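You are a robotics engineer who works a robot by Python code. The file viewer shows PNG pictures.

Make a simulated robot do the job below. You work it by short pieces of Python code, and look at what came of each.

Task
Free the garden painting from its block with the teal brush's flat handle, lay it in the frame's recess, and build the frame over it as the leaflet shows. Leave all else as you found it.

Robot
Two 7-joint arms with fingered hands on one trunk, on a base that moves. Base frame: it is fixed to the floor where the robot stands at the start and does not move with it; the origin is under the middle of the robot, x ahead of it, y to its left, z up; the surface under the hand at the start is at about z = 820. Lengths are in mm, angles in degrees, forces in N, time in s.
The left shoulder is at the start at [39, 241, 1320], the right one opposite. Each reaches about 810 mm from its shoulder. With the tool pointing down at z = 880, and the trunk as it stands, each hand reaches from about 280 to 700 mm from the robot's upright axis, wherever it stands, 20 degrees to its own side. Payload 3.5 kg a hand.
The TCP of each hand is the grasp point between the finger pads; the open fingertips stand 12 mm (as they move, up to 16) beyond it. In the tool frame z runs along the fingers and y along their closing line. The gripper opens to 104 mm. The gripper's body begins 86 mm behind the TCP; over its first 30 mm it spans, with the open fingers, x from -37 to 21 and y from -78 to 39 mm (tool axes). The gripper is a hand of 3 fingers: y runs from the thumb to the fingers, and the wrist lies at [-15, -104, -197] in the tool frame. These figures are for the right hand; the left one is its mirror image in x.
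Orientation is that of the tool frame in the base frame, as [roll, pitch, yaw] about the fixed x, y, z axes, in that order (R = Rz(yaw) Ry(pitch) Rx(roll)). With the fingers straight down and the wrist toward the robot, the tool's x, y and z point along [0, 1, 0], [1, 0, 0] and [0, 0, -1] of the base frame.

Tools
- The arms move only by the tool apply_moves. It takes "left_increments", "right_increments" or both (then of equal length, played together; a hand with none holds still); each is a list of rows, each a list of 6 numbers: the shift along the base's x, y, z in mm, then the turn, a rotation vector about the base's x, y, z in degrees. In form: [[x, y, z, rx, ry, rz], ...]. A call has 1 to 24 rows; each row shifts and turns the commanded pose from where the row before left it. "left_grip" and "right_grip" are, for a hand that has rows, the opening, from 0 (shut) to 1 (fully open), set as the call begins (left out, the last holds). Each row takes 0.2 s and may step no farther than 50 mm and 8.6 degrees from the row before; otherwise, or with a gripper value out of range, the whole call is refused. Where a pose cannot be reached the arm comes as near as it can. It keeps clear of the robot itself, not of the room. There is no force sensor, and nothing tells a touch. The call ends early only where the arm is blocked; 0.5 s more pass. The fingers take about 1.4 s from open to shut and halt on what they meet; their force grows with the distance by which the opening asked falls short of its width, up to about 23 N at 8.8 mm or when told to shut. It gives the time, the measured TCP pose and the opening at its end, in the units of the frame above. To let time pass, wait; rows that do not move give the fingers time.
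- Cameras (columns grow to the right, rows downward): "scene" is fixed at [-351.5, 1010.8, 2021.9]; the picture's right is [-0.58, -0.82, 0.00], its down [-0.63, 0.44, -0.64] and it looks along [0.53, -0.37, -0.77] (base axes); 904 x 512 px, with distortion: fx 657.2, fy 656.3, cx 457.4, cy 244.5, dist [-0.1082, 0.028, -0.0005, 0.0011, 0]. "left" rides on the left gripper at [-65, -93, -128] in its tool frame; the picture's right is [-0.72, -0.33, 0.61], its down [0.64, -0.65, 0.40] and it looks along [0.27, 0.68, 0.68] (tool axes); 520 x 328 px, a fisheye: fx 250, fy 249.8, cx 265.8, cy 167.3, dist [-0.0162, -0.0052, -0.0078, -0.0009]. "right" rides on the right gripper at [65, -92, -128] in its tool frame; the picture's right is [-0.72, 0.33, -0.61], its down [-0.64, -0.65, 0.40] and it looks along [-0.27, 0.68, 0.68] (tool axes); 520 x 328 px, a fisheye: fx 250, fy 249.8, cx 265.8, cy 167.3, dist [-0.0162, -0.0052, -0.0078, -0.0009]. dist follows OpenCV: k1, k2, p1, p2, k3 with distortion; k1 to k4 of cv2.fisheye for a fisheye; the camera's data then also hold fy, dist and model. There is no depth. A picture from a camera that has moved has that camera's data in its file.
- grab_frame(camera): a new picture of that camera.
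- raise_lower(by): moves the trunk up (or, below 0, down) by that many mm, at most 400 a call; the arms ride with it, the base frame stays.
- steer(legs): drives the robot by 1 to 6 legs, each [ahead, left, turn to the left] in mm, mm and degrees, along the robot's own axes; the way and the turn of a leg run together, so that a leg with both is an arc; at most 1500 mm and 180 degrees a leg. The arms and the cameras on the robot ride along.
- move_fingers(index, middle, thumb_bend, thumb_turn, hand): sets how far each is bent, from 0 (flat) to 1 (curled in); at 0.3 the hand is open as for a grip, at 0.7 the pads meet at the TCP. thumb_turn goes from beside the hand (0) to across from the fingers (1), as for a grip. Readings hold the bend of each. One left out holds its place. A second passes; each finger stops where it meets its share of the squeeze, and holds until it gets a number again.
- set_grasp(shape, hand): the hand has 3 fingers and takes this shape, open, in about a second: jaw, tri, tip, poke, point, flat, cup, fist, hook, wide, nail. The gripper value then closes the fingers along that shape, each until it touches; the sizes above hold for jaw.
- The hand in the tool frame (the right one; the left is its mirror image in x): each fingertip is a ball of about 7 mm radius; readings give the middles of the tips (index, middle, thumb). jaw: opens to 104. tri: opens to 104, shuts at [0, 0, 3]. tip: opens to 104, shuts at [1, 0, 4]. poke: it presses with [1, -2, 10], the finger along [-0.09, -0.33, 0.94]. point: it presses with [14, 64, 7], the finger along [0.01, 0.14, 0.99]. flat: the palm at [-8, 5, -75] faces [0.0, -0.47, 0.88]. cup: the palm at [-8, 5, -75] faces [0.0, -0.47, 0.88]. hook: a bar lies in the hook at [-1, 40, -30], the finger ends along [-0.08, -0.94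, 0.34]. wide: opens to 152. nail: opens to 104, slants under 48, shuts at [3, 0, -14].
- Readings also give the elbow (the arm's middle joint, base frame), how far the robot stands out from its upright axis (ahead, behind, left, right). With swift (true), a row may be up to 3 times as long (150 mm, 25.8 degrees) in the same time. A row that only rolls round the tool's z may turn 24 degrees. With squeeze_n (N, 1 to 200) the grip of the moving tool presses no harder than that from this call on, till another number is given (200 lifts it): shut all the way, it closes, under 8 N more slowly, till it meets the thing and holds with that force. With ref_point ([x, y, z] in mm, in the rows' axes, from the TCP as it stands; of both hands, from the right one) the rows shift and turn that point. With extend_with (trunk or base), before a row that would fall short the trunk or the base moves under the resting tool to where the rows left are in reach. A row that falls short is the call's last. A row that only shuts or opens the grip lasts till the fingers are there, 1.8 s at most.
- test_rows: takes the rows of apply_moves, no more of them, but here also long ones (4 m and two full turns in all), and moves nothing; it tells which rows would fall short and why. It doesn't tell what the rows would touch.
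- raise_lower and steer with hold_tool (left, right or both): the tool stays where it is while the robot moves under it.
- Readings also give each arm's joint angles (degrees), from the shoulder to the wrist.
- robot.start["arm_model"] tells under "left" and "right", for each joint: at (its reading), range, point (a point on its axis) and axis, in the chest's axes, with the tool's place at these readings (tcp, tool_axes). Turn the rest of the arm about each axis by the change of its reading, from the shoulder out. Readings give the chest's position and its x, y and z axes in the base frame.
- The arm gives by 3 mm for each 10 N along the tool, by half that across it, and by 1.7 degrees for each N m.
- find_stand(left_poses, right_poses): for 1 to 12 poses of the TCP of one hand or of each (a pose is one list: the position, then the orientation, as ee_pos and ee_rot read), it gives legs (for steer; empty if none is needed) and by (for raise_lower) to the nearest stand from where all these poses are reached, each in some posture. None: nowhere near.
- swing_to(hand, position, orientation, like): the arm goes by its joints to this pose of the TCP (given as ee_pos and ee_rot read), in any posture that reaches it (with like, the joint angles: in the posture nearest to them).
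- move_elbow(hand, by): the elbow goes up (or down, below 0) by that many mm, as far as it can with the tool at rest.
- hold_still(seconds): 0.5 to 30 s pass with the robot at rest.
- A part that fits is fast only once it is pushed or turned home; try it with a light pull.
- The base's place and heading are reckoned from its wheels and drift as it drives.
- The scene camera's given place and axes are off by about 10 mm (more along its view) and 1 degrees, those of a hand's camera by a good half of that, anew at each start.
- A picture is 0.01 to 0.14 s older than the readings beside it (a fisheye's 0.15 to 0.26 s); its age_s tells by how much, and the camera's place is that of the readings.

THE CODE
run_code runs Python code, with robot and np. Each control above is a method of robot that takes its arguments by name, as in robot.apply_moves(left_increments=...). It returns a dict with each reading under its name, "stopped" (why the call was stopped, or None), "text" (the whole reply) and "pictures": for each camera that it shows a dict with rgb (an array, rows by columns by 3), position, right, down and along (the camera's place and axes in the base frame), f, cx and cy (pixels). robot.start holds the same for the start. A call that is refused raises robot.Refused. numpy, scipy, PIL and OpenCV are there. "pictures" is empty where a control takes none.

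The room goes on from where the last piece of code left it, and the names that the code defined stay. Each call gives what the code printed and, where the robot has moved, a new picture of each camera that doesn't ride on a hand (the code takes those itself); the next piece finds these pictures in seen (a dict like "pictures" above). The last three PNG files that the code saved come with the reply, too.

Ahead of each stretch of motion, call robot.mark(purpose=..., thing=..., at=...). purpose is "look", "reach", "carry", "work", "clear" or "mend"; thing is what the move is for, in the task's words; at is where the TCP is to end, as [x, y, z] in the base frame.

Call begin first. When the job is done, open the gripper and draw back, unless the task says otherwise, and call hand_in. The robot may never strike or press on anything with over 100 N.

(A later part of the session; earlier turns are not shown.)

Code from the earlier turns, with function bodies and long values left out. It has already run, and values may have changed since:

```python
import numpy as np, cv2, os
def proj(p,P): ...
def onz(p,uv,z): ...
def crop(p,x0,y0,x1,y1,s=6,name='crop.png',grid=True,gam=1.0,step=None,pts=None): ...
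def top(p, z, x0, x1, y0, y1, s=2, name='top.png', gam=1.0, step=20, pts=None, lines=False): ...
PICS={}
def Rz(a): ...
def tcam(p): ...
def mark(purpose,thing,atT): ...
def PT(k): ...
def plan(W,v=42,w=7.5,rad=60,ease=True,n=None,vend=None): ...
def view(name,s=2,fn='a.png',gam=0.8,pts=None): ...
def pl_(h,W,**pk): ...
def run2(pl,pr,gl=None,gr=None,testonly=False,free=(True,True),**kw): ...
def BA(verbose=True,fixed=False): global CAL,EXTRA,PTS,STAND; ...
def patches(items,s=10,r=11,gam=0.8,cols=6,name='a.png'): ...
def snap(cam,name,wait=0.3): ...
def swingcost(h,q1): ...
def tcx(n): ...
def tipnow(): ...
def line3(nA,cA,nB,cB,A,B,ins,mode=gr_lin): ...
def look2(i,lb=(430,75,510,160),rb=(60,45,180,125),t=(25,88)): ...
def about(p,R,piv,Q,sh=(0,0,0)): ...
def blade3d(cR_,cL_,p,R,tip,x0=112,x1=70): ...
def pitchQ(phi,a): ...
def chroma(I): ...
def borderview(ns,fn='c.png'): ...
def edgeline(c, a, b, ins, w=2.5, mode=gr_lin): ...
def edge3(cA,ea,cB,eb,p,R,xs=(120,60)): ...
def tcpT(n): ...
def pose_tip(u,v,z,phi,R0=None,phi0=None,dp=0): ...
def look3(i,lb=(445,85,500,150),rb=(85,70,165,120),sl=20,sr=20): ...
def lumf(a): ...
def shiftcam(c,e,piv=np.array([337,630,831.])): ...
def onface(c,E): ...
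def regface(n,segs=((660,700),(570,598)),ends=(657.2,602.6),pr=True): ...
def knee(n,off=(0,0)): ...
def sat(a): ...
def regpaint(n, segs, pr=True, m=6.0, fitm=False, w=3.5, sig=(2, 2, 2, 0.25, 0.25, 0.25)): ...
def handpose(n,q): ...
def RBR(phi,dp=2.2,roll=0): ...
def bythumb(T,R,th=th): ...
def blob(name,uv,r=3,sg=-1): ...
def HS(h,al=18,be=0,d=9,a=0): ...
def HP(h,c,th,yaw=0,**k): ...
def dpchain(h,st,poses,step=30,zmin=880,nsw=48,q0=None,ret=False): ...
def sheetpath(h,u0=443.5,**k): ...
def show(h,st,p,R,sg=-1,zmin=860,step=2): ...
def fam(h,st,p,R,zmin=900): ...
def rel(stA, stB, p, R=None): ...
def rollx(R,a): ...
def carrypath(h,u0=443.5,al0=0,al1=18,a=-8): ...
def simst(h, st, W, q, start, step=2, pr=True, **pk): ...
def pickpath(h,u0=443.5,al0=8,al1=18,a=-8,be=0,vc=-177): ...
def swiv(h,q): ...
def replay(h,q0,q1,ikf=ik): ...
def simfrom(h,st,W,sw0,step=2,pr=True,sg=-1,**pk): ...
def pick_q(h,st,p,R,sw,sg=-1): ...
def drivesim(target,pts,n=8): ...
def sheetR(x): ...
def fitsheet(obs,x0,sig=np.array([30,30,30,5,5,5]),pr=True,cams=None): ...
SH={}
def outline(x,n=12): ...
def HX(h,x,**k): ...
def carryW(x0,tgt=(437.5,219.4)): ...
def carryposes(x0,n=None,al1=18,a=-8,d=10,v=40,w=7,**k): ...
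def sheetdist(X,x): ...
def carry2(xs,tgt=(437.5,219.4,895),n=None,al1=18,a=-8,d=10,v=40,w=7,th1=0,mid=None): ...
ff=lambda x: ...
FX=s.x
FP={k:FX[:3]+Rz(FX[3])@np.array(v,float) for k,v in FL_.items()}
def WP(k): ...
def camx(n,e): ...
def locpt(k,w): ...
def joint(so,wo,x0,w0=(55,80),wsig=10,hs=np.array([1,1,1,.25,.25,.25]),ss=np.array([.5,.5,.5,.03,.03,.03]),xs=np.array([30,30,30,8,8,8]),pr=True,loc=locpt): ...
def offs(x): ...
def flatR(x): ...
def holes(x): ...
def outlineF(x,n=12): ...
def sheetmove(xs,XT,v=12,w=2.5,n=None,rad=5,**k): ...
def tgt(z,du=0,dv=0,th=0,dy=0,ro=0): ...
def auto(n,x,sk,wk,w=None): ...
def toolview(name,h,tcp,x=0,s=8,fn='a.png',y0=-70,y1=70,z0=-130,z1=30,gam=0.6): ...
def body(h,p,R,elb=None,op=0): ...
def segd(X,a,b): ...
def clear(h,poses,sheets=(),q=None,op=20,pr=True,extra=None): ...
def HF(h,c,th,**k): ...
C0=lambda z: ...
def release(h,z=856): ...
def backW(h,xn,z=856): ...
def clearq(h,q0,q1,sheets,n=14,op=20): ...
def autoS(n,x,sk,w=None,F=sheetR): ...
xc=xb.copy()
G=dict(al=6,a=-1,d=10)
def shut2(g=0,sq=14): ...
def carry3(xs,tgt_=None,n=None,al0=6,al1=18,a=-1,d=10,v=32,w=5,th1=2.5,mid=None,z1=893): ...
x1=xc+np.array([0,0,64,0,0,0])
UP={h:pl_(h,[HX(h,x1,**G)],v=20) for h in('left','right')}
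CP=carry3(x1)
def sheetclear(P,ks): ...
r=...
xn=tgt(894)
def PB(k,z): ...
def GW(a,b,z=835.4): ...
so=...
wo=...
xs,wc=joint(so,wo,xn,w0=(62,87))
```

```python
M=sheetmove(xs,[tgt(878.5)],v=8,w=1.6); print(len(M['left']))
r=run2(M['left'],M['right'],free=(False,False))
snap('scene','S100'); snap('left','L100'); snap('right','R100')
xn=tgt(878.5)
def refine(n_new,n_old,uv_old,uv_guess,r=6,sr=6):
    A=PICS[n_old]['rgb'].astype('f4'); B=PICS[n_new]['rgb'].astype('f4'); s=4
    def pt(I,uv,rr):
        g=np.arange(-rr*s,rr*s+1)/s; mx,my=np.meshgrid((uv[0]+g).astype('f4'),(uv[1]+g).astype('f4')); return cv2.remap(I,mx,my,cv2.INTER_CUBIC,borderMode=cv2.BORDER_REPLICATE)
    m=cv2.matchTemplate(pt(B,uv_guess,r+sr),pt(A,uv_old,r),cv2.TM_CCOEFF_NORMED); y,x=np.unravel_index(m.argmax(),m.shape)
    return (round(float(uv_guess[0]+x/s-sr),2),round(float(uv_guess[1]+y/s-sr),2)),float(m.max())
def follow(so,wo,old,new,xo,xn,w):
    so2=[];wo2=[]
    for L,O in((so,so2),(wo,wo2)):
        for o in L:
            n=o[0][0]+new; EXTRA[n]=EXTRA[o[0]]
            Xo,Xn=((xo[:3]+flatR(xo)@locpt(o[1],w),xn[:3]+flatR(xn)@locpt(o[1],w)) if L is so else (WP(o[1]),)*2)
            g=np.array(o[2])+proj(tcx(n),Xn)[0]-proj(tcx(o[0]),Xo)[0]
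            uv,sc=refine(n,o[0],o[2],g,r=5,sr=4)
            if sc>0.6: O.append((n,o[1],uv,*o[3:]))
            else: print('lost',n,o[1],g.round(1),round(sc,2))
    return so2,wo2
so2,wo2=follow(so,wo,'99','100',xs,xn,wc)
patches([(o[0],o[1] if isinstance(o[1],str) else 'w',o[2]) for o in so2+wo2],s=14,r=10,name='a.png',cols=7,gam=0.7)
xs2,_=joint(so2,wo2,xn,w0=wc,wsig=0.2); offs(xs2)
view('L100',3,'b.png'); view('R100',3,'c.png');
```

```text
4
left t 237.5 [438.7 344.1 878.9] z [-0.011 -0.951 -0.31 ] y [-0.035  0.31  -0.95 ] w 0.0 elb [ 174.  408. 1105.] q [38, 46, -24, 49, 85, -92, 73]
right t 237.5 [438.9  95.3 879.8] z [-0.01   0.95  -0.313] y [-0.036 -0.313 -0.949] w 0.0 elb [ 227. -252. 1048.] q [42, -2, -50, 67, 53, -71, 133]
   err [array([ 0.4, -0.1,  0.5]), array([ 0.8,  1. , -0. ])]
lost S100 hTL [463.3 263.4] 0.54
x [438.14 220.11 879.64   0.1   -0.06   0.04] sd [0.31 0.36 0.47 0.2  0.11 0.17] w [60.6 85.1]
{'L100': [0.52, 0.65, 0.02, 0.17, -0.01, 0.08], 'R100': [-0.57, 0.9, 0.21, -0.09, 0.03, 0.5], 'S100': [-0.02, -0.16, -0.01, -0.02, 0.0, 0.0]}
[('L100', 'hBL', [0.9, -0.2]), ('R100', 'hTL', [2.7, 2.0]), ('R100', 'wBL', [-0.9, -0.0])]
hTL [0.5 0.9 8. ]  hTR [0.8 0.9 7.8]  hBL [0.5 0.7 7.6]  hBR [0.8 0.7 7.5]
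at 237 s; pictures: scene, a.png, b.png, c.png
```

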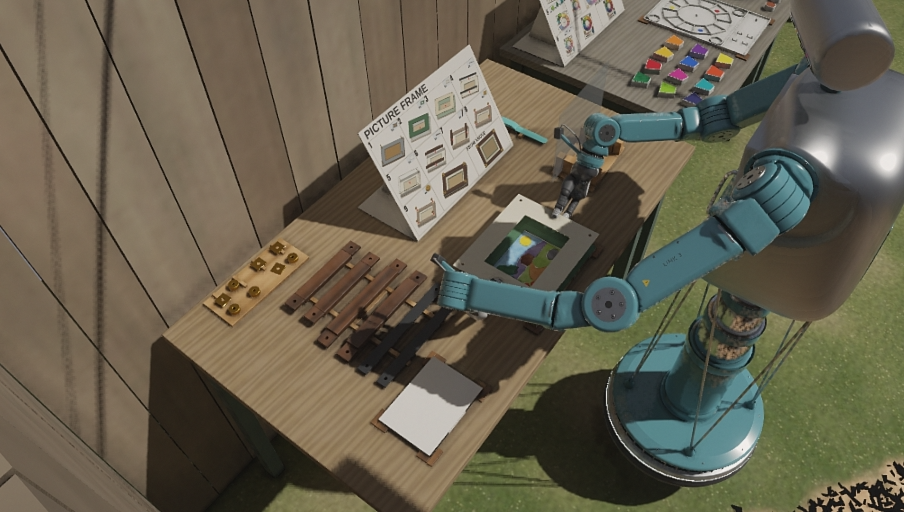

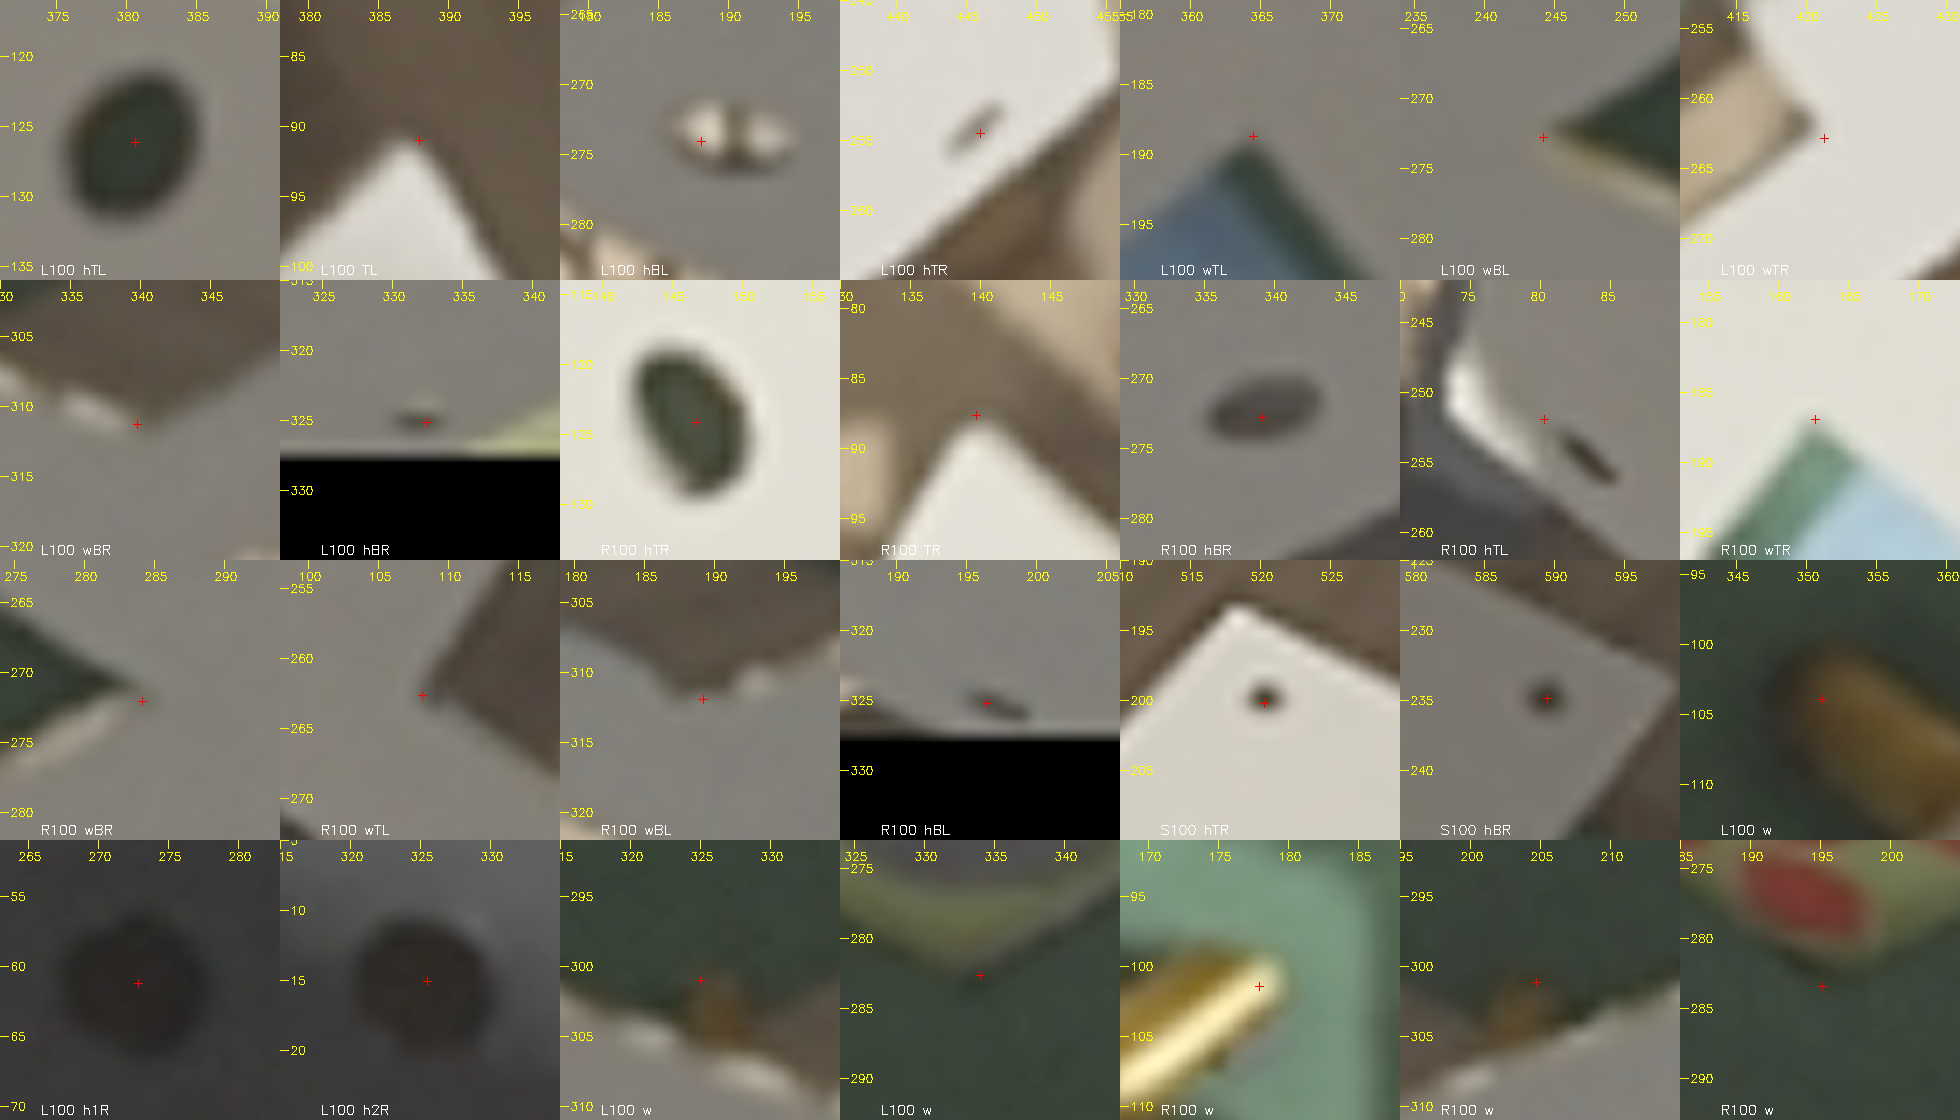

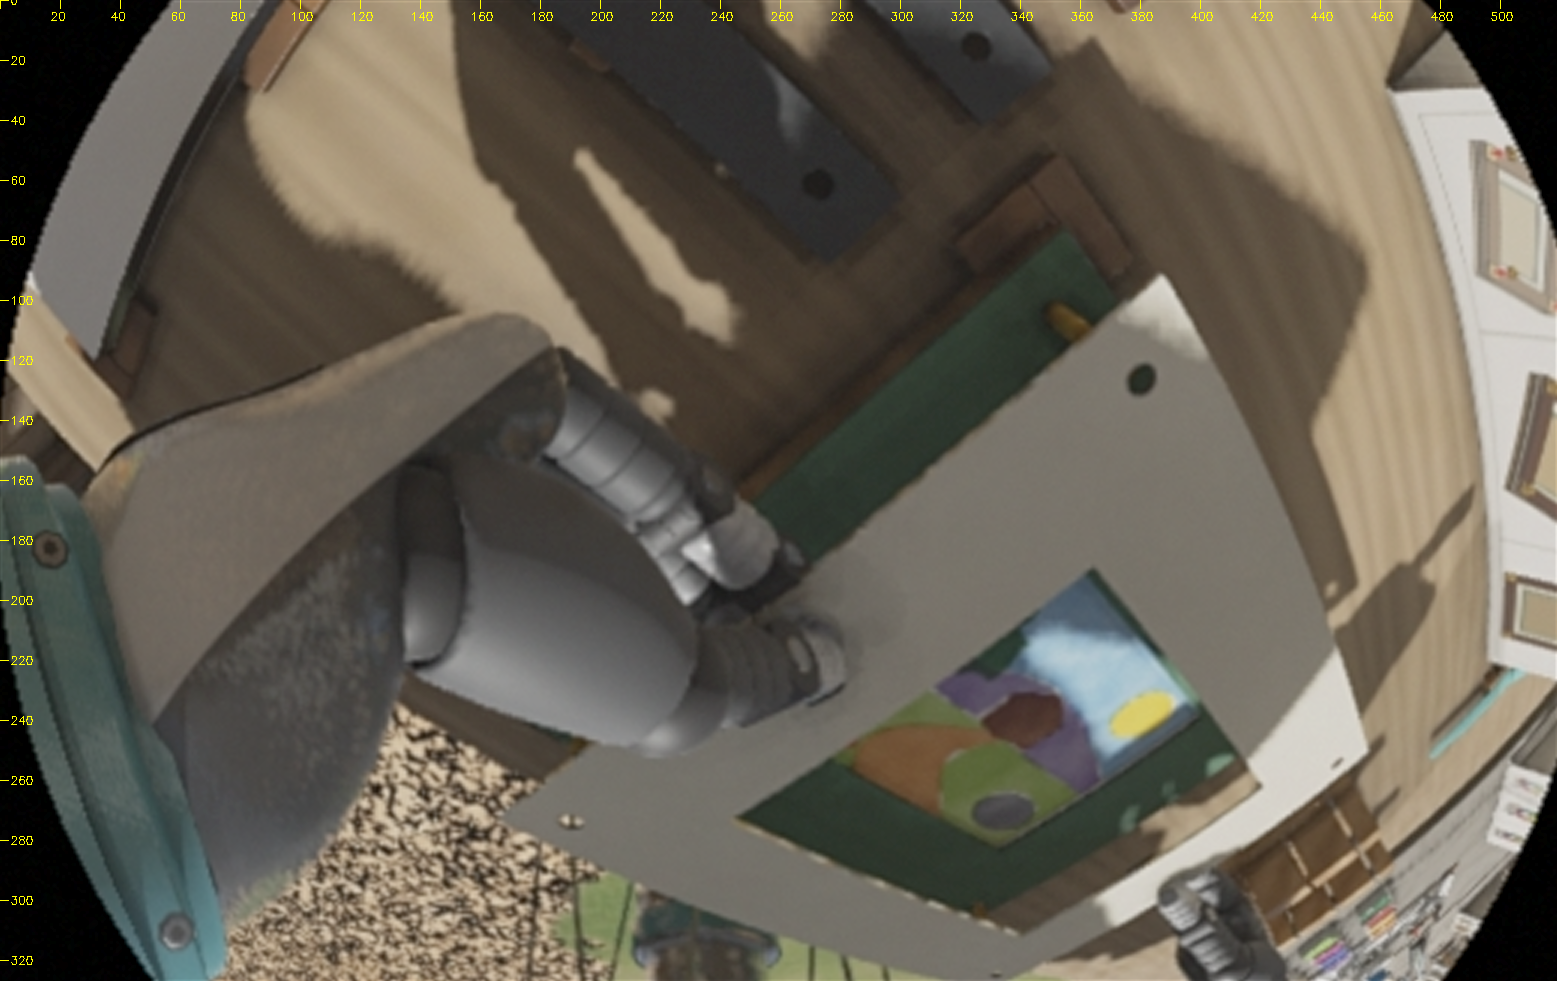

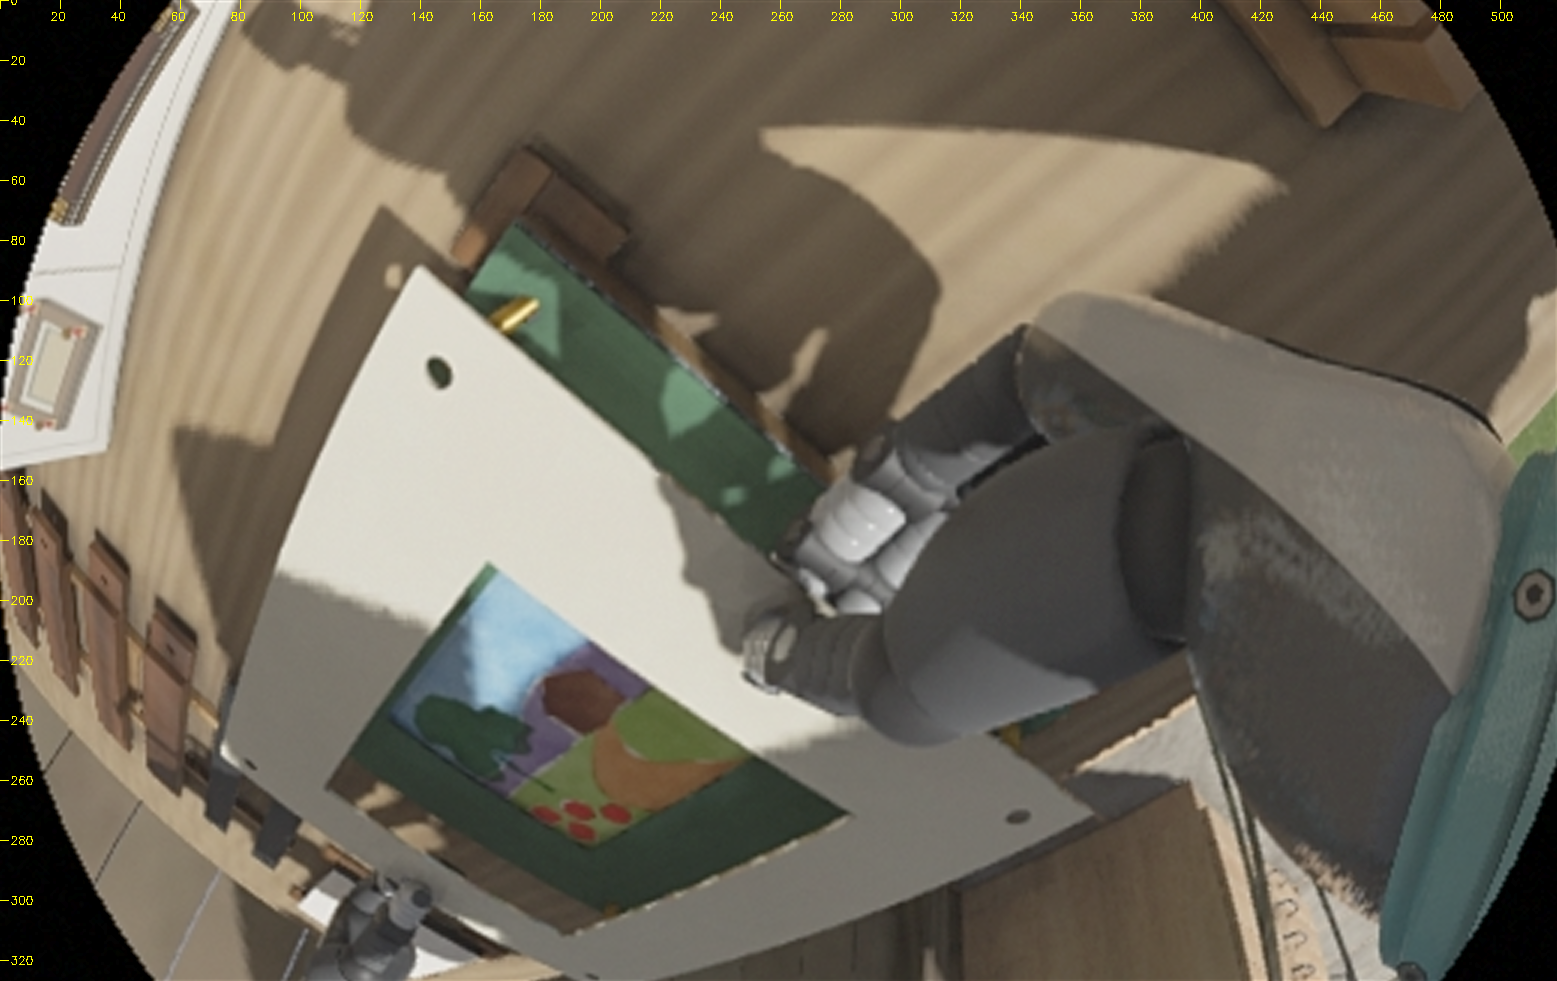

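```python
M=sheetmove(xs2,[tgt(876.5),tgt(865)],v=3.5,w=1,rad=1); print(len(M['left']))
r=run2(M['left'],M['right'],free=(False,False))
snap('scene','S101'); snap('left','L101'); snap('right','R101')
view('L101',3,'b.png'); view('R101',3,'c.png');
```

```text
6
left t 239.1 [438.2 343.3 864. ] z [-0.012 -0.954 -0.301] y [-0.04   0.301 -0.953] w 0.0 elb [ 179.  403. 1102.] q [39, 44, -24, 44, 84, -91, 70]
right t 239.1 [438.9  93.  864.9] z [-0.01   0.949 -0.314] y [-0.035 -0.314 -0.949] w 0.0 elb [ 231. -255. 1048.] q [44, -1, -54, 65, 57, -67, 132]
   err [array([ 0. ,  0. , -0.2]), array([ 1.9, -0.9, -0.2])]
at 239 s; pictures: scene, b.png, c.png
```

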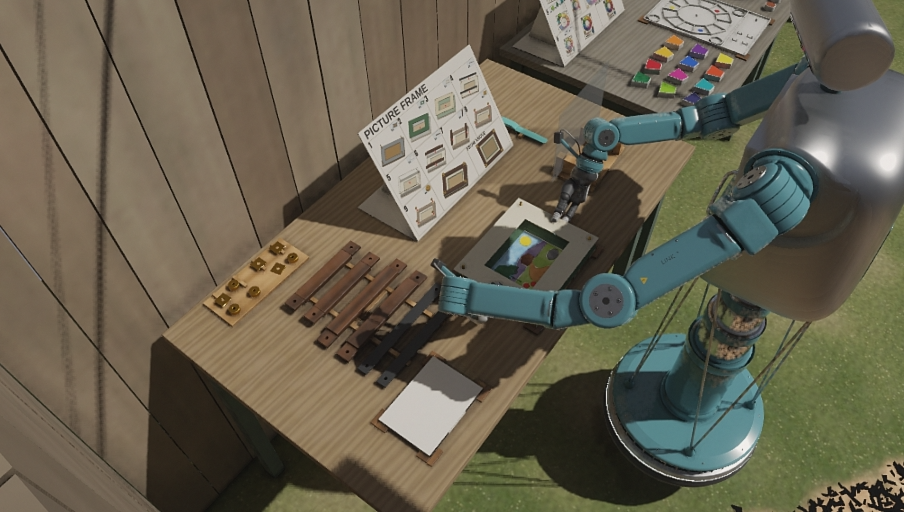

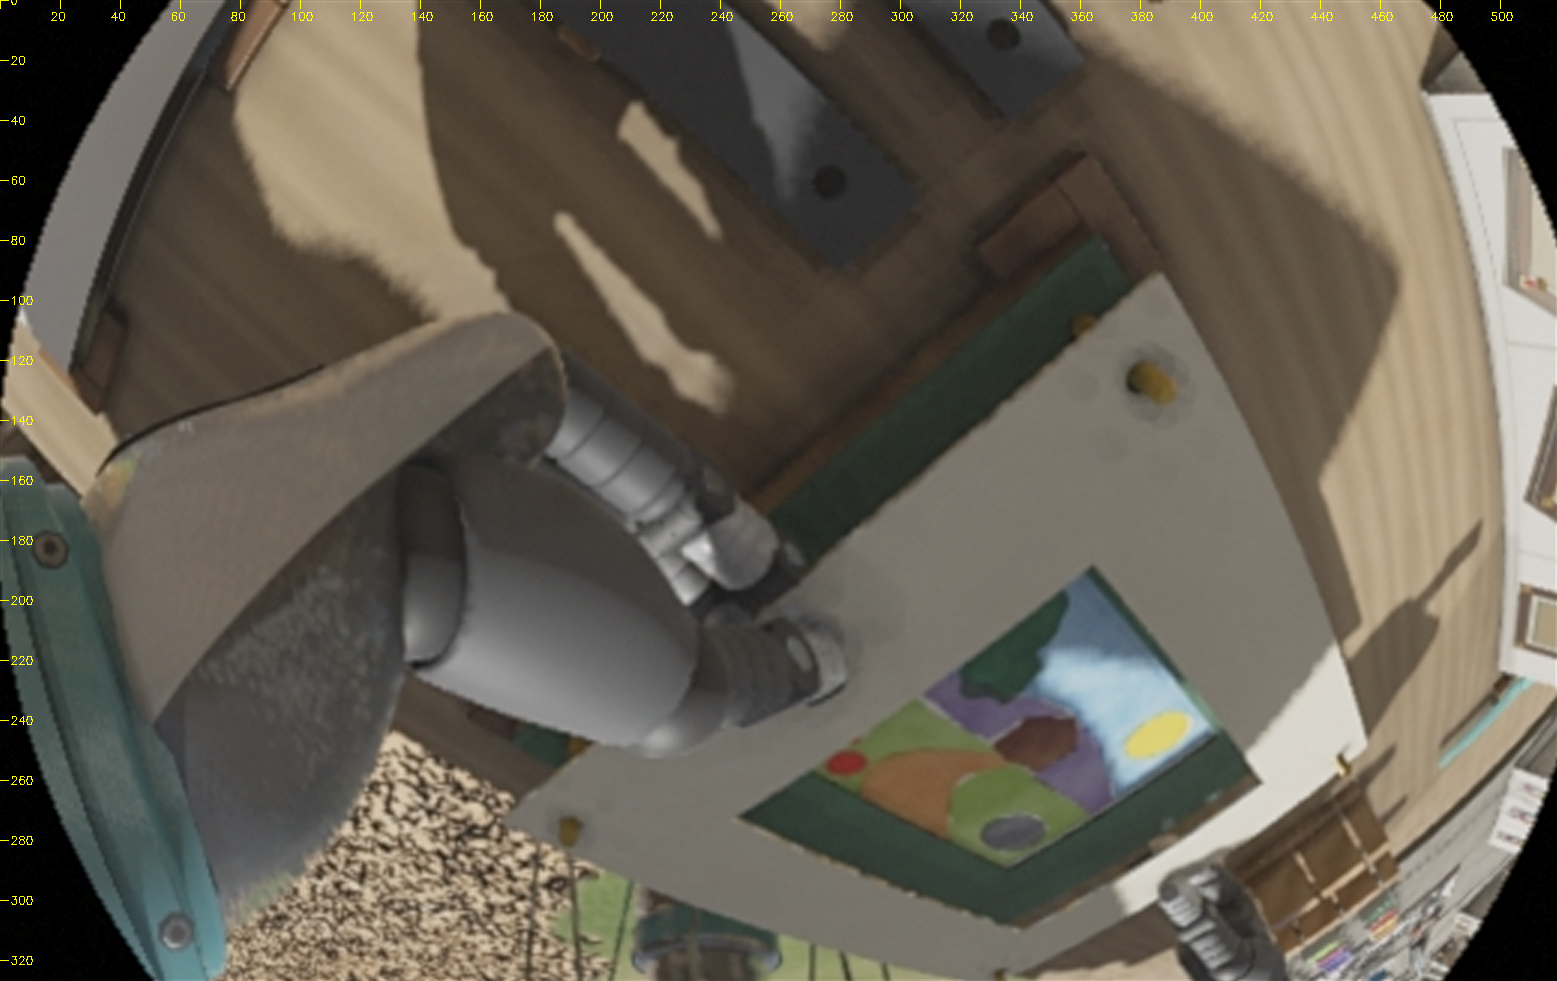

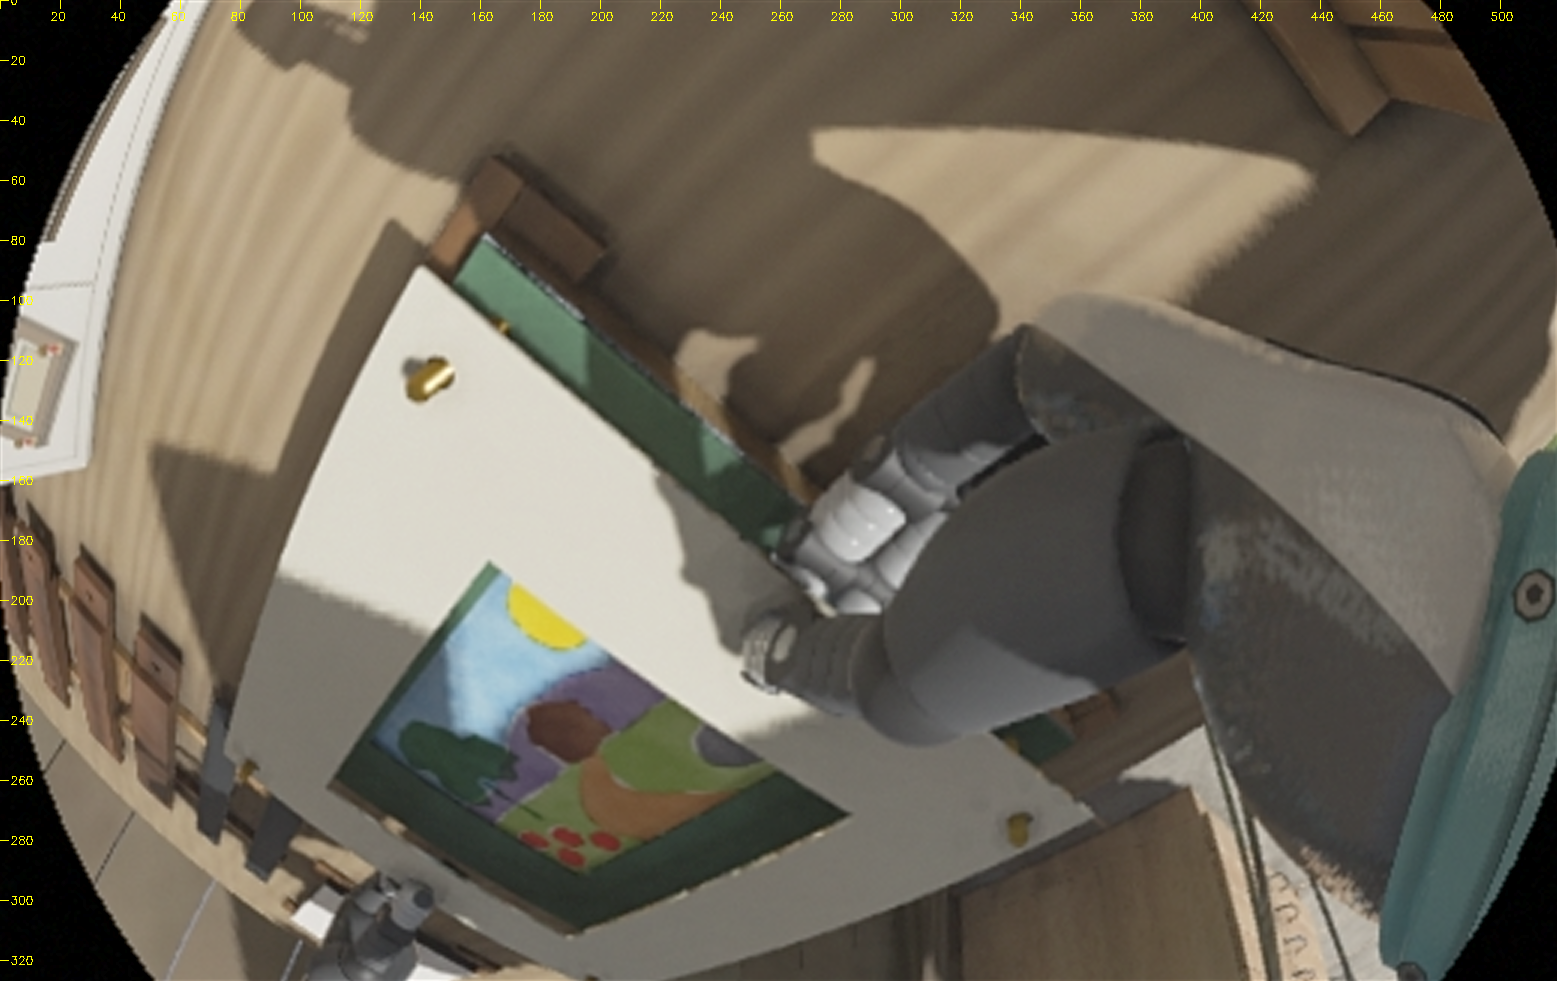

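```python
M=sheetmove(tgt(865),[tgt(858.5)],v=5)
def release(h,z=858,a=-1): return [HF(h,C0(z-1),-1,al=25,a=a,d=0),HF(h,C0(z-2),0,al=32,a=a-1,d=-11)]
A={h:plan([M[h][-1]]+release(h),v=7,w=4,n=5) for h in('left','right')}
S=clear('right',M['right']+A['right'],'q',op=6)
r=run2(M['left'],M['right'],free=(False,False))
mark('clear','cream mat',A['left'][-1][0])
r=run2(A['left'],A['right'],gl=0.07,gr=0.07)
snap('scene','S102'); snap('left','L102'); snap('right','R102')
view('L102',3,'b.png'); view('R102',3,'c.png');
```

```text
[437.  94. 862.] q [ 43  -1 -54  65  57 -67 132] e 0.0 {'q': (18, 12), 'post': (71, 1), 'tab': (9, 3)}
[437.  94. 859.] q [ 43  -1 -54  64  57 -66 132] e 0.0 {'q': (18, 12), 'post': (71, 1), 'tab': (6, 3)}
[437.  91. 858.] q [ 43  -1 -55  65  55 -67 133] e 0.2 {'q': (20, 12), 'post': (71, 1), 'tab': (7, 3)}
[436.  86. 857.] q [ 44  -1 -56  66  53 -70 136] e 0.0 {'q': (24, 12), 'post': (72, 1), 'tab': (8, 3)}
[436.  81. 857.] q [ 45  -1 -58  67  51 -72 139] e 0.0 {'q': (28, 12), 'post': (73, 1), 'tab': (10, 3)}
[435.  76. 856.] q [ 46  -1 -59  68  49 -74 141] e 0.0 {'q': (32, 12), 'post': (74, 1), 'tab': (11, 3)}
[435.  73. 856.] q [ 47  -1 -60  68  48 -76 142] e 0.2 {'q': (34, 12), 'post': (75, 1), 'tab': (12, 3)}
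left t 240.0 [438.  343.9 859.4] z [-0.013 -0.952 -0.304] y [-0.041  0.305 -0.952] w 0.0 elb [ 185.  398. 1102.] q [40, 44, -24, 43, 83, -91, 69]
right t 240.0 [438.3  93.6 859.3] z [-0.009  0.95  -0.313] y [-0.035 -0.314 -0.949] w 0.0 elb [ 226. -253. 1048.] q [43, -1, -54, 64, 57, -66, 132]
   err [array([-0. ,  0.5,  1.2]), array([1.8, 0.2, 0.3])]
left t 241.8 [436.3 364.9 856. ] z [-0.003 -0.846 -0.533] y [ 0.002  0.533 -0.846] w 7.7 elb [ 152.  420. 1107.] q [34, 50, -26, 61, 76, -84, 81]
right t 241.8 [437.2  72.1 855.9] z [ 0.007  0.849 -0.528] y [-0.002 -0.528 -0.849] w 6.8 elb [ 238. -250. 1060.] q [47, -1, -59, 68, 47, -76, 142]
   err [array([ 0.1, -0.9, -0.6]), array([ 2.1, -1.5, -0.6])]
at 242 s; pictures: scene, b.png, c.png
```

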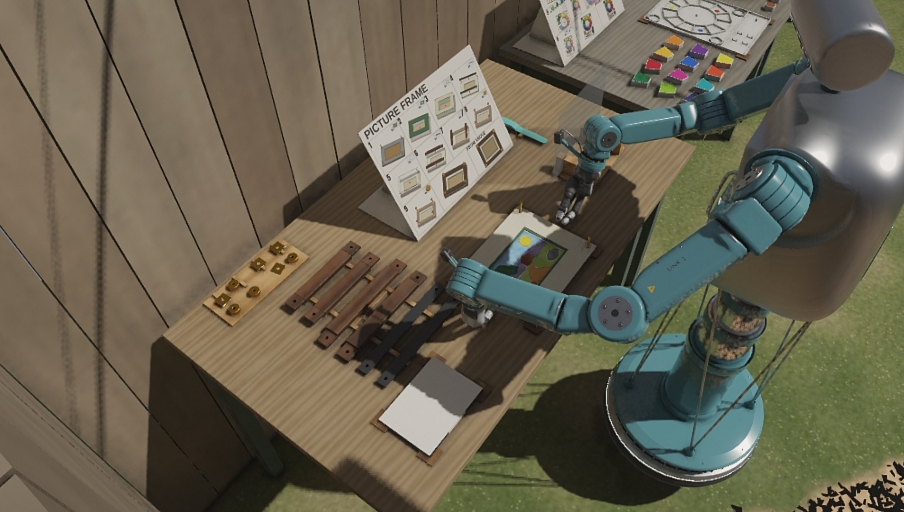

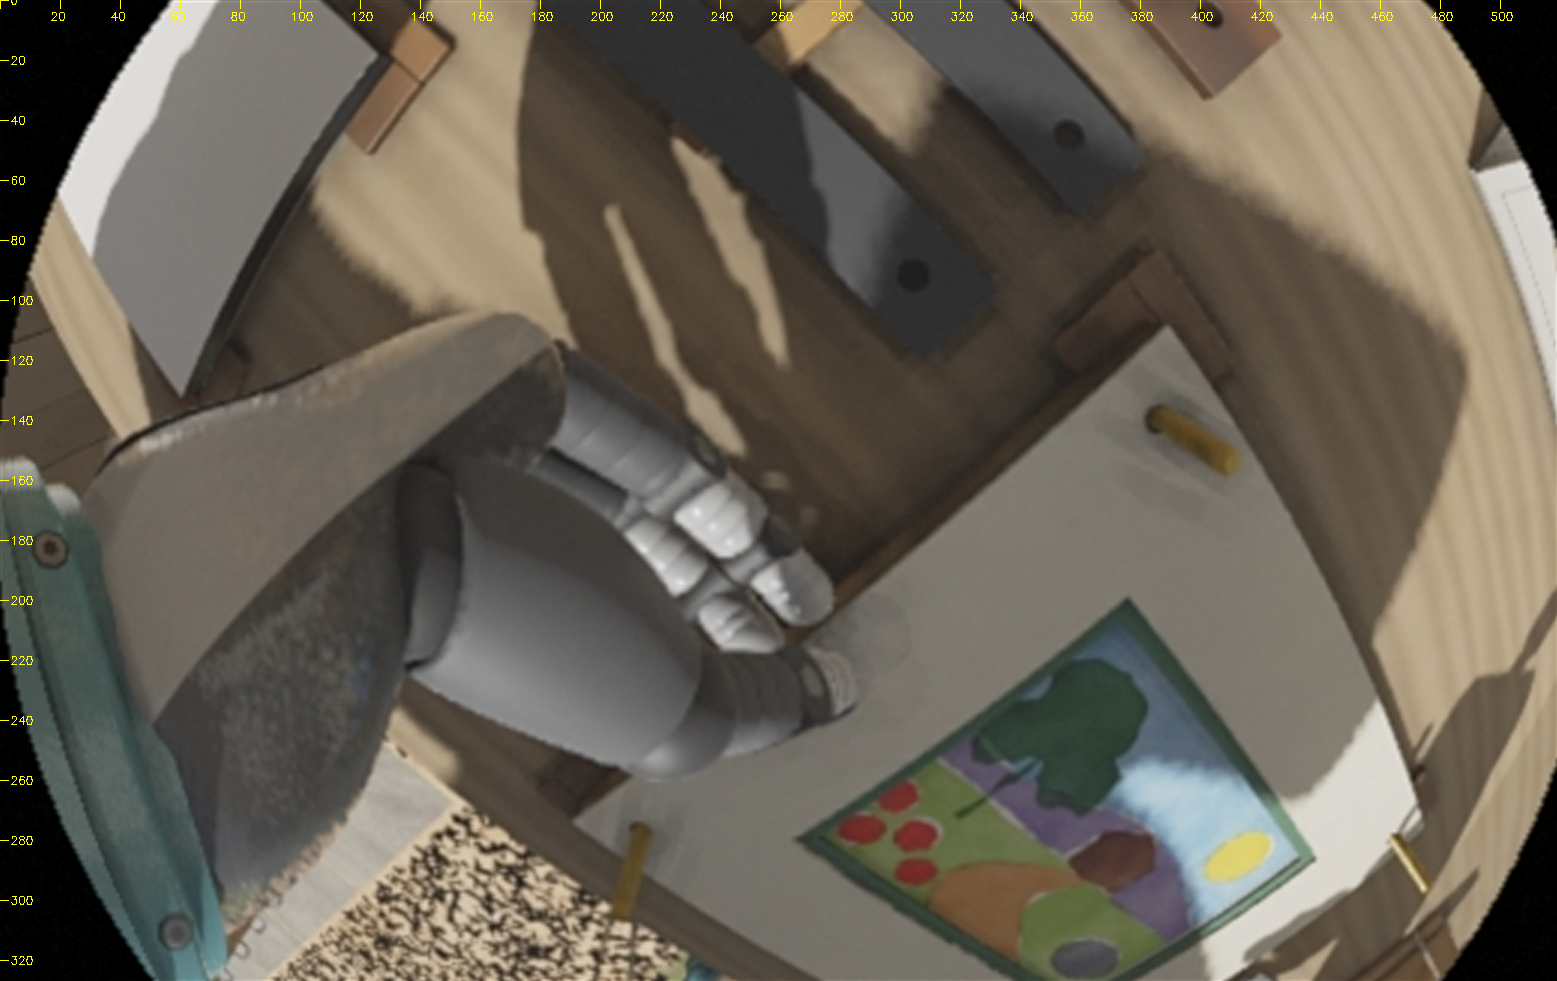

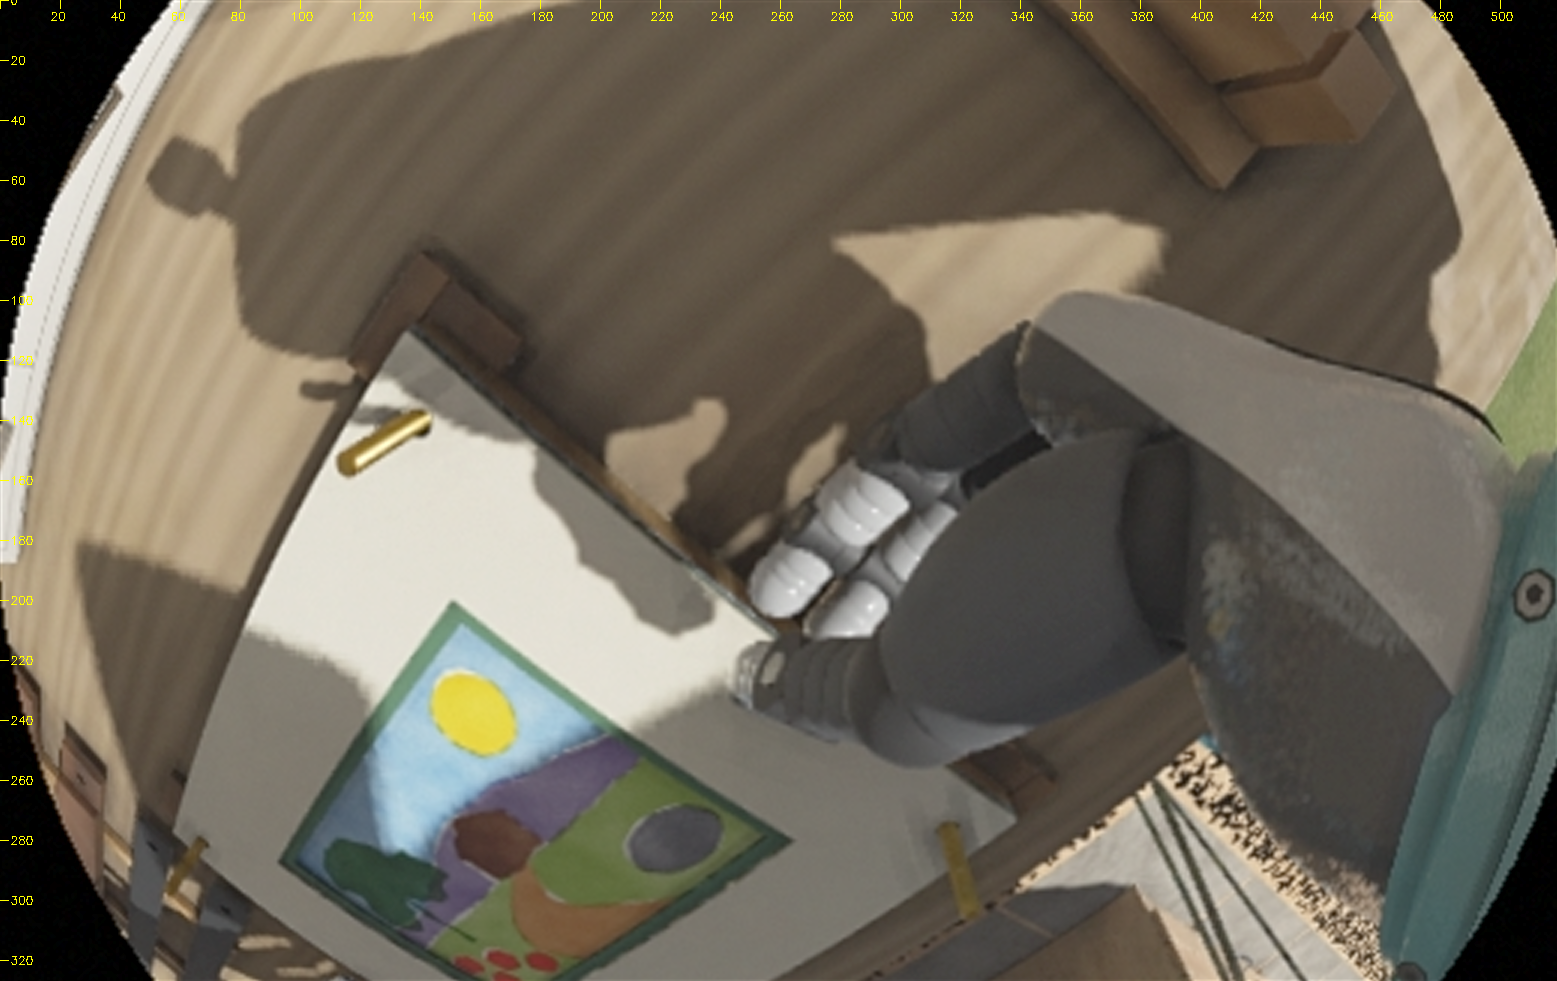

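```python
for n,pts in(('L102',[('h1R',(304.7,91.5)),('h2R',(356,45))]),('L96',[('h1R',(309.2,87.3)),('h2R',(360,41.3))])):
    print(n,[(k,onz(tcam(n),uv,832.7).round(1),PT(k).round(1)) for k,uv in pts])
top(tcam('L102'),832.7,470,640,370,520,s=8,name='a.png',gam=0.55)
crop(PICS['L102'],200,0,440,130,s=8,name='b.png',gam=0.5);
crop(PICS['S89'],270,230,480,400,s=8,name='c.png',gam=0.7);
```

```text
L102 [('h1R', array([[510. , 402.7, 832.7]]), array([508.6, 401.9, 832.7])), ('h2R', array([[559. , 403. , 832.7]]), array([558.3, 401.7, 832.9]))]
L96 [('h1R', array([[509.6, 403. , 832.7]]), array([508.6, 401.9, 832.7])), ('h2R', array([[559.2, 403.2, 832.7]]), array([558.3, 401.7, 832.9]))]
at 242 s; pictures: a.png, b.png, c.png
```

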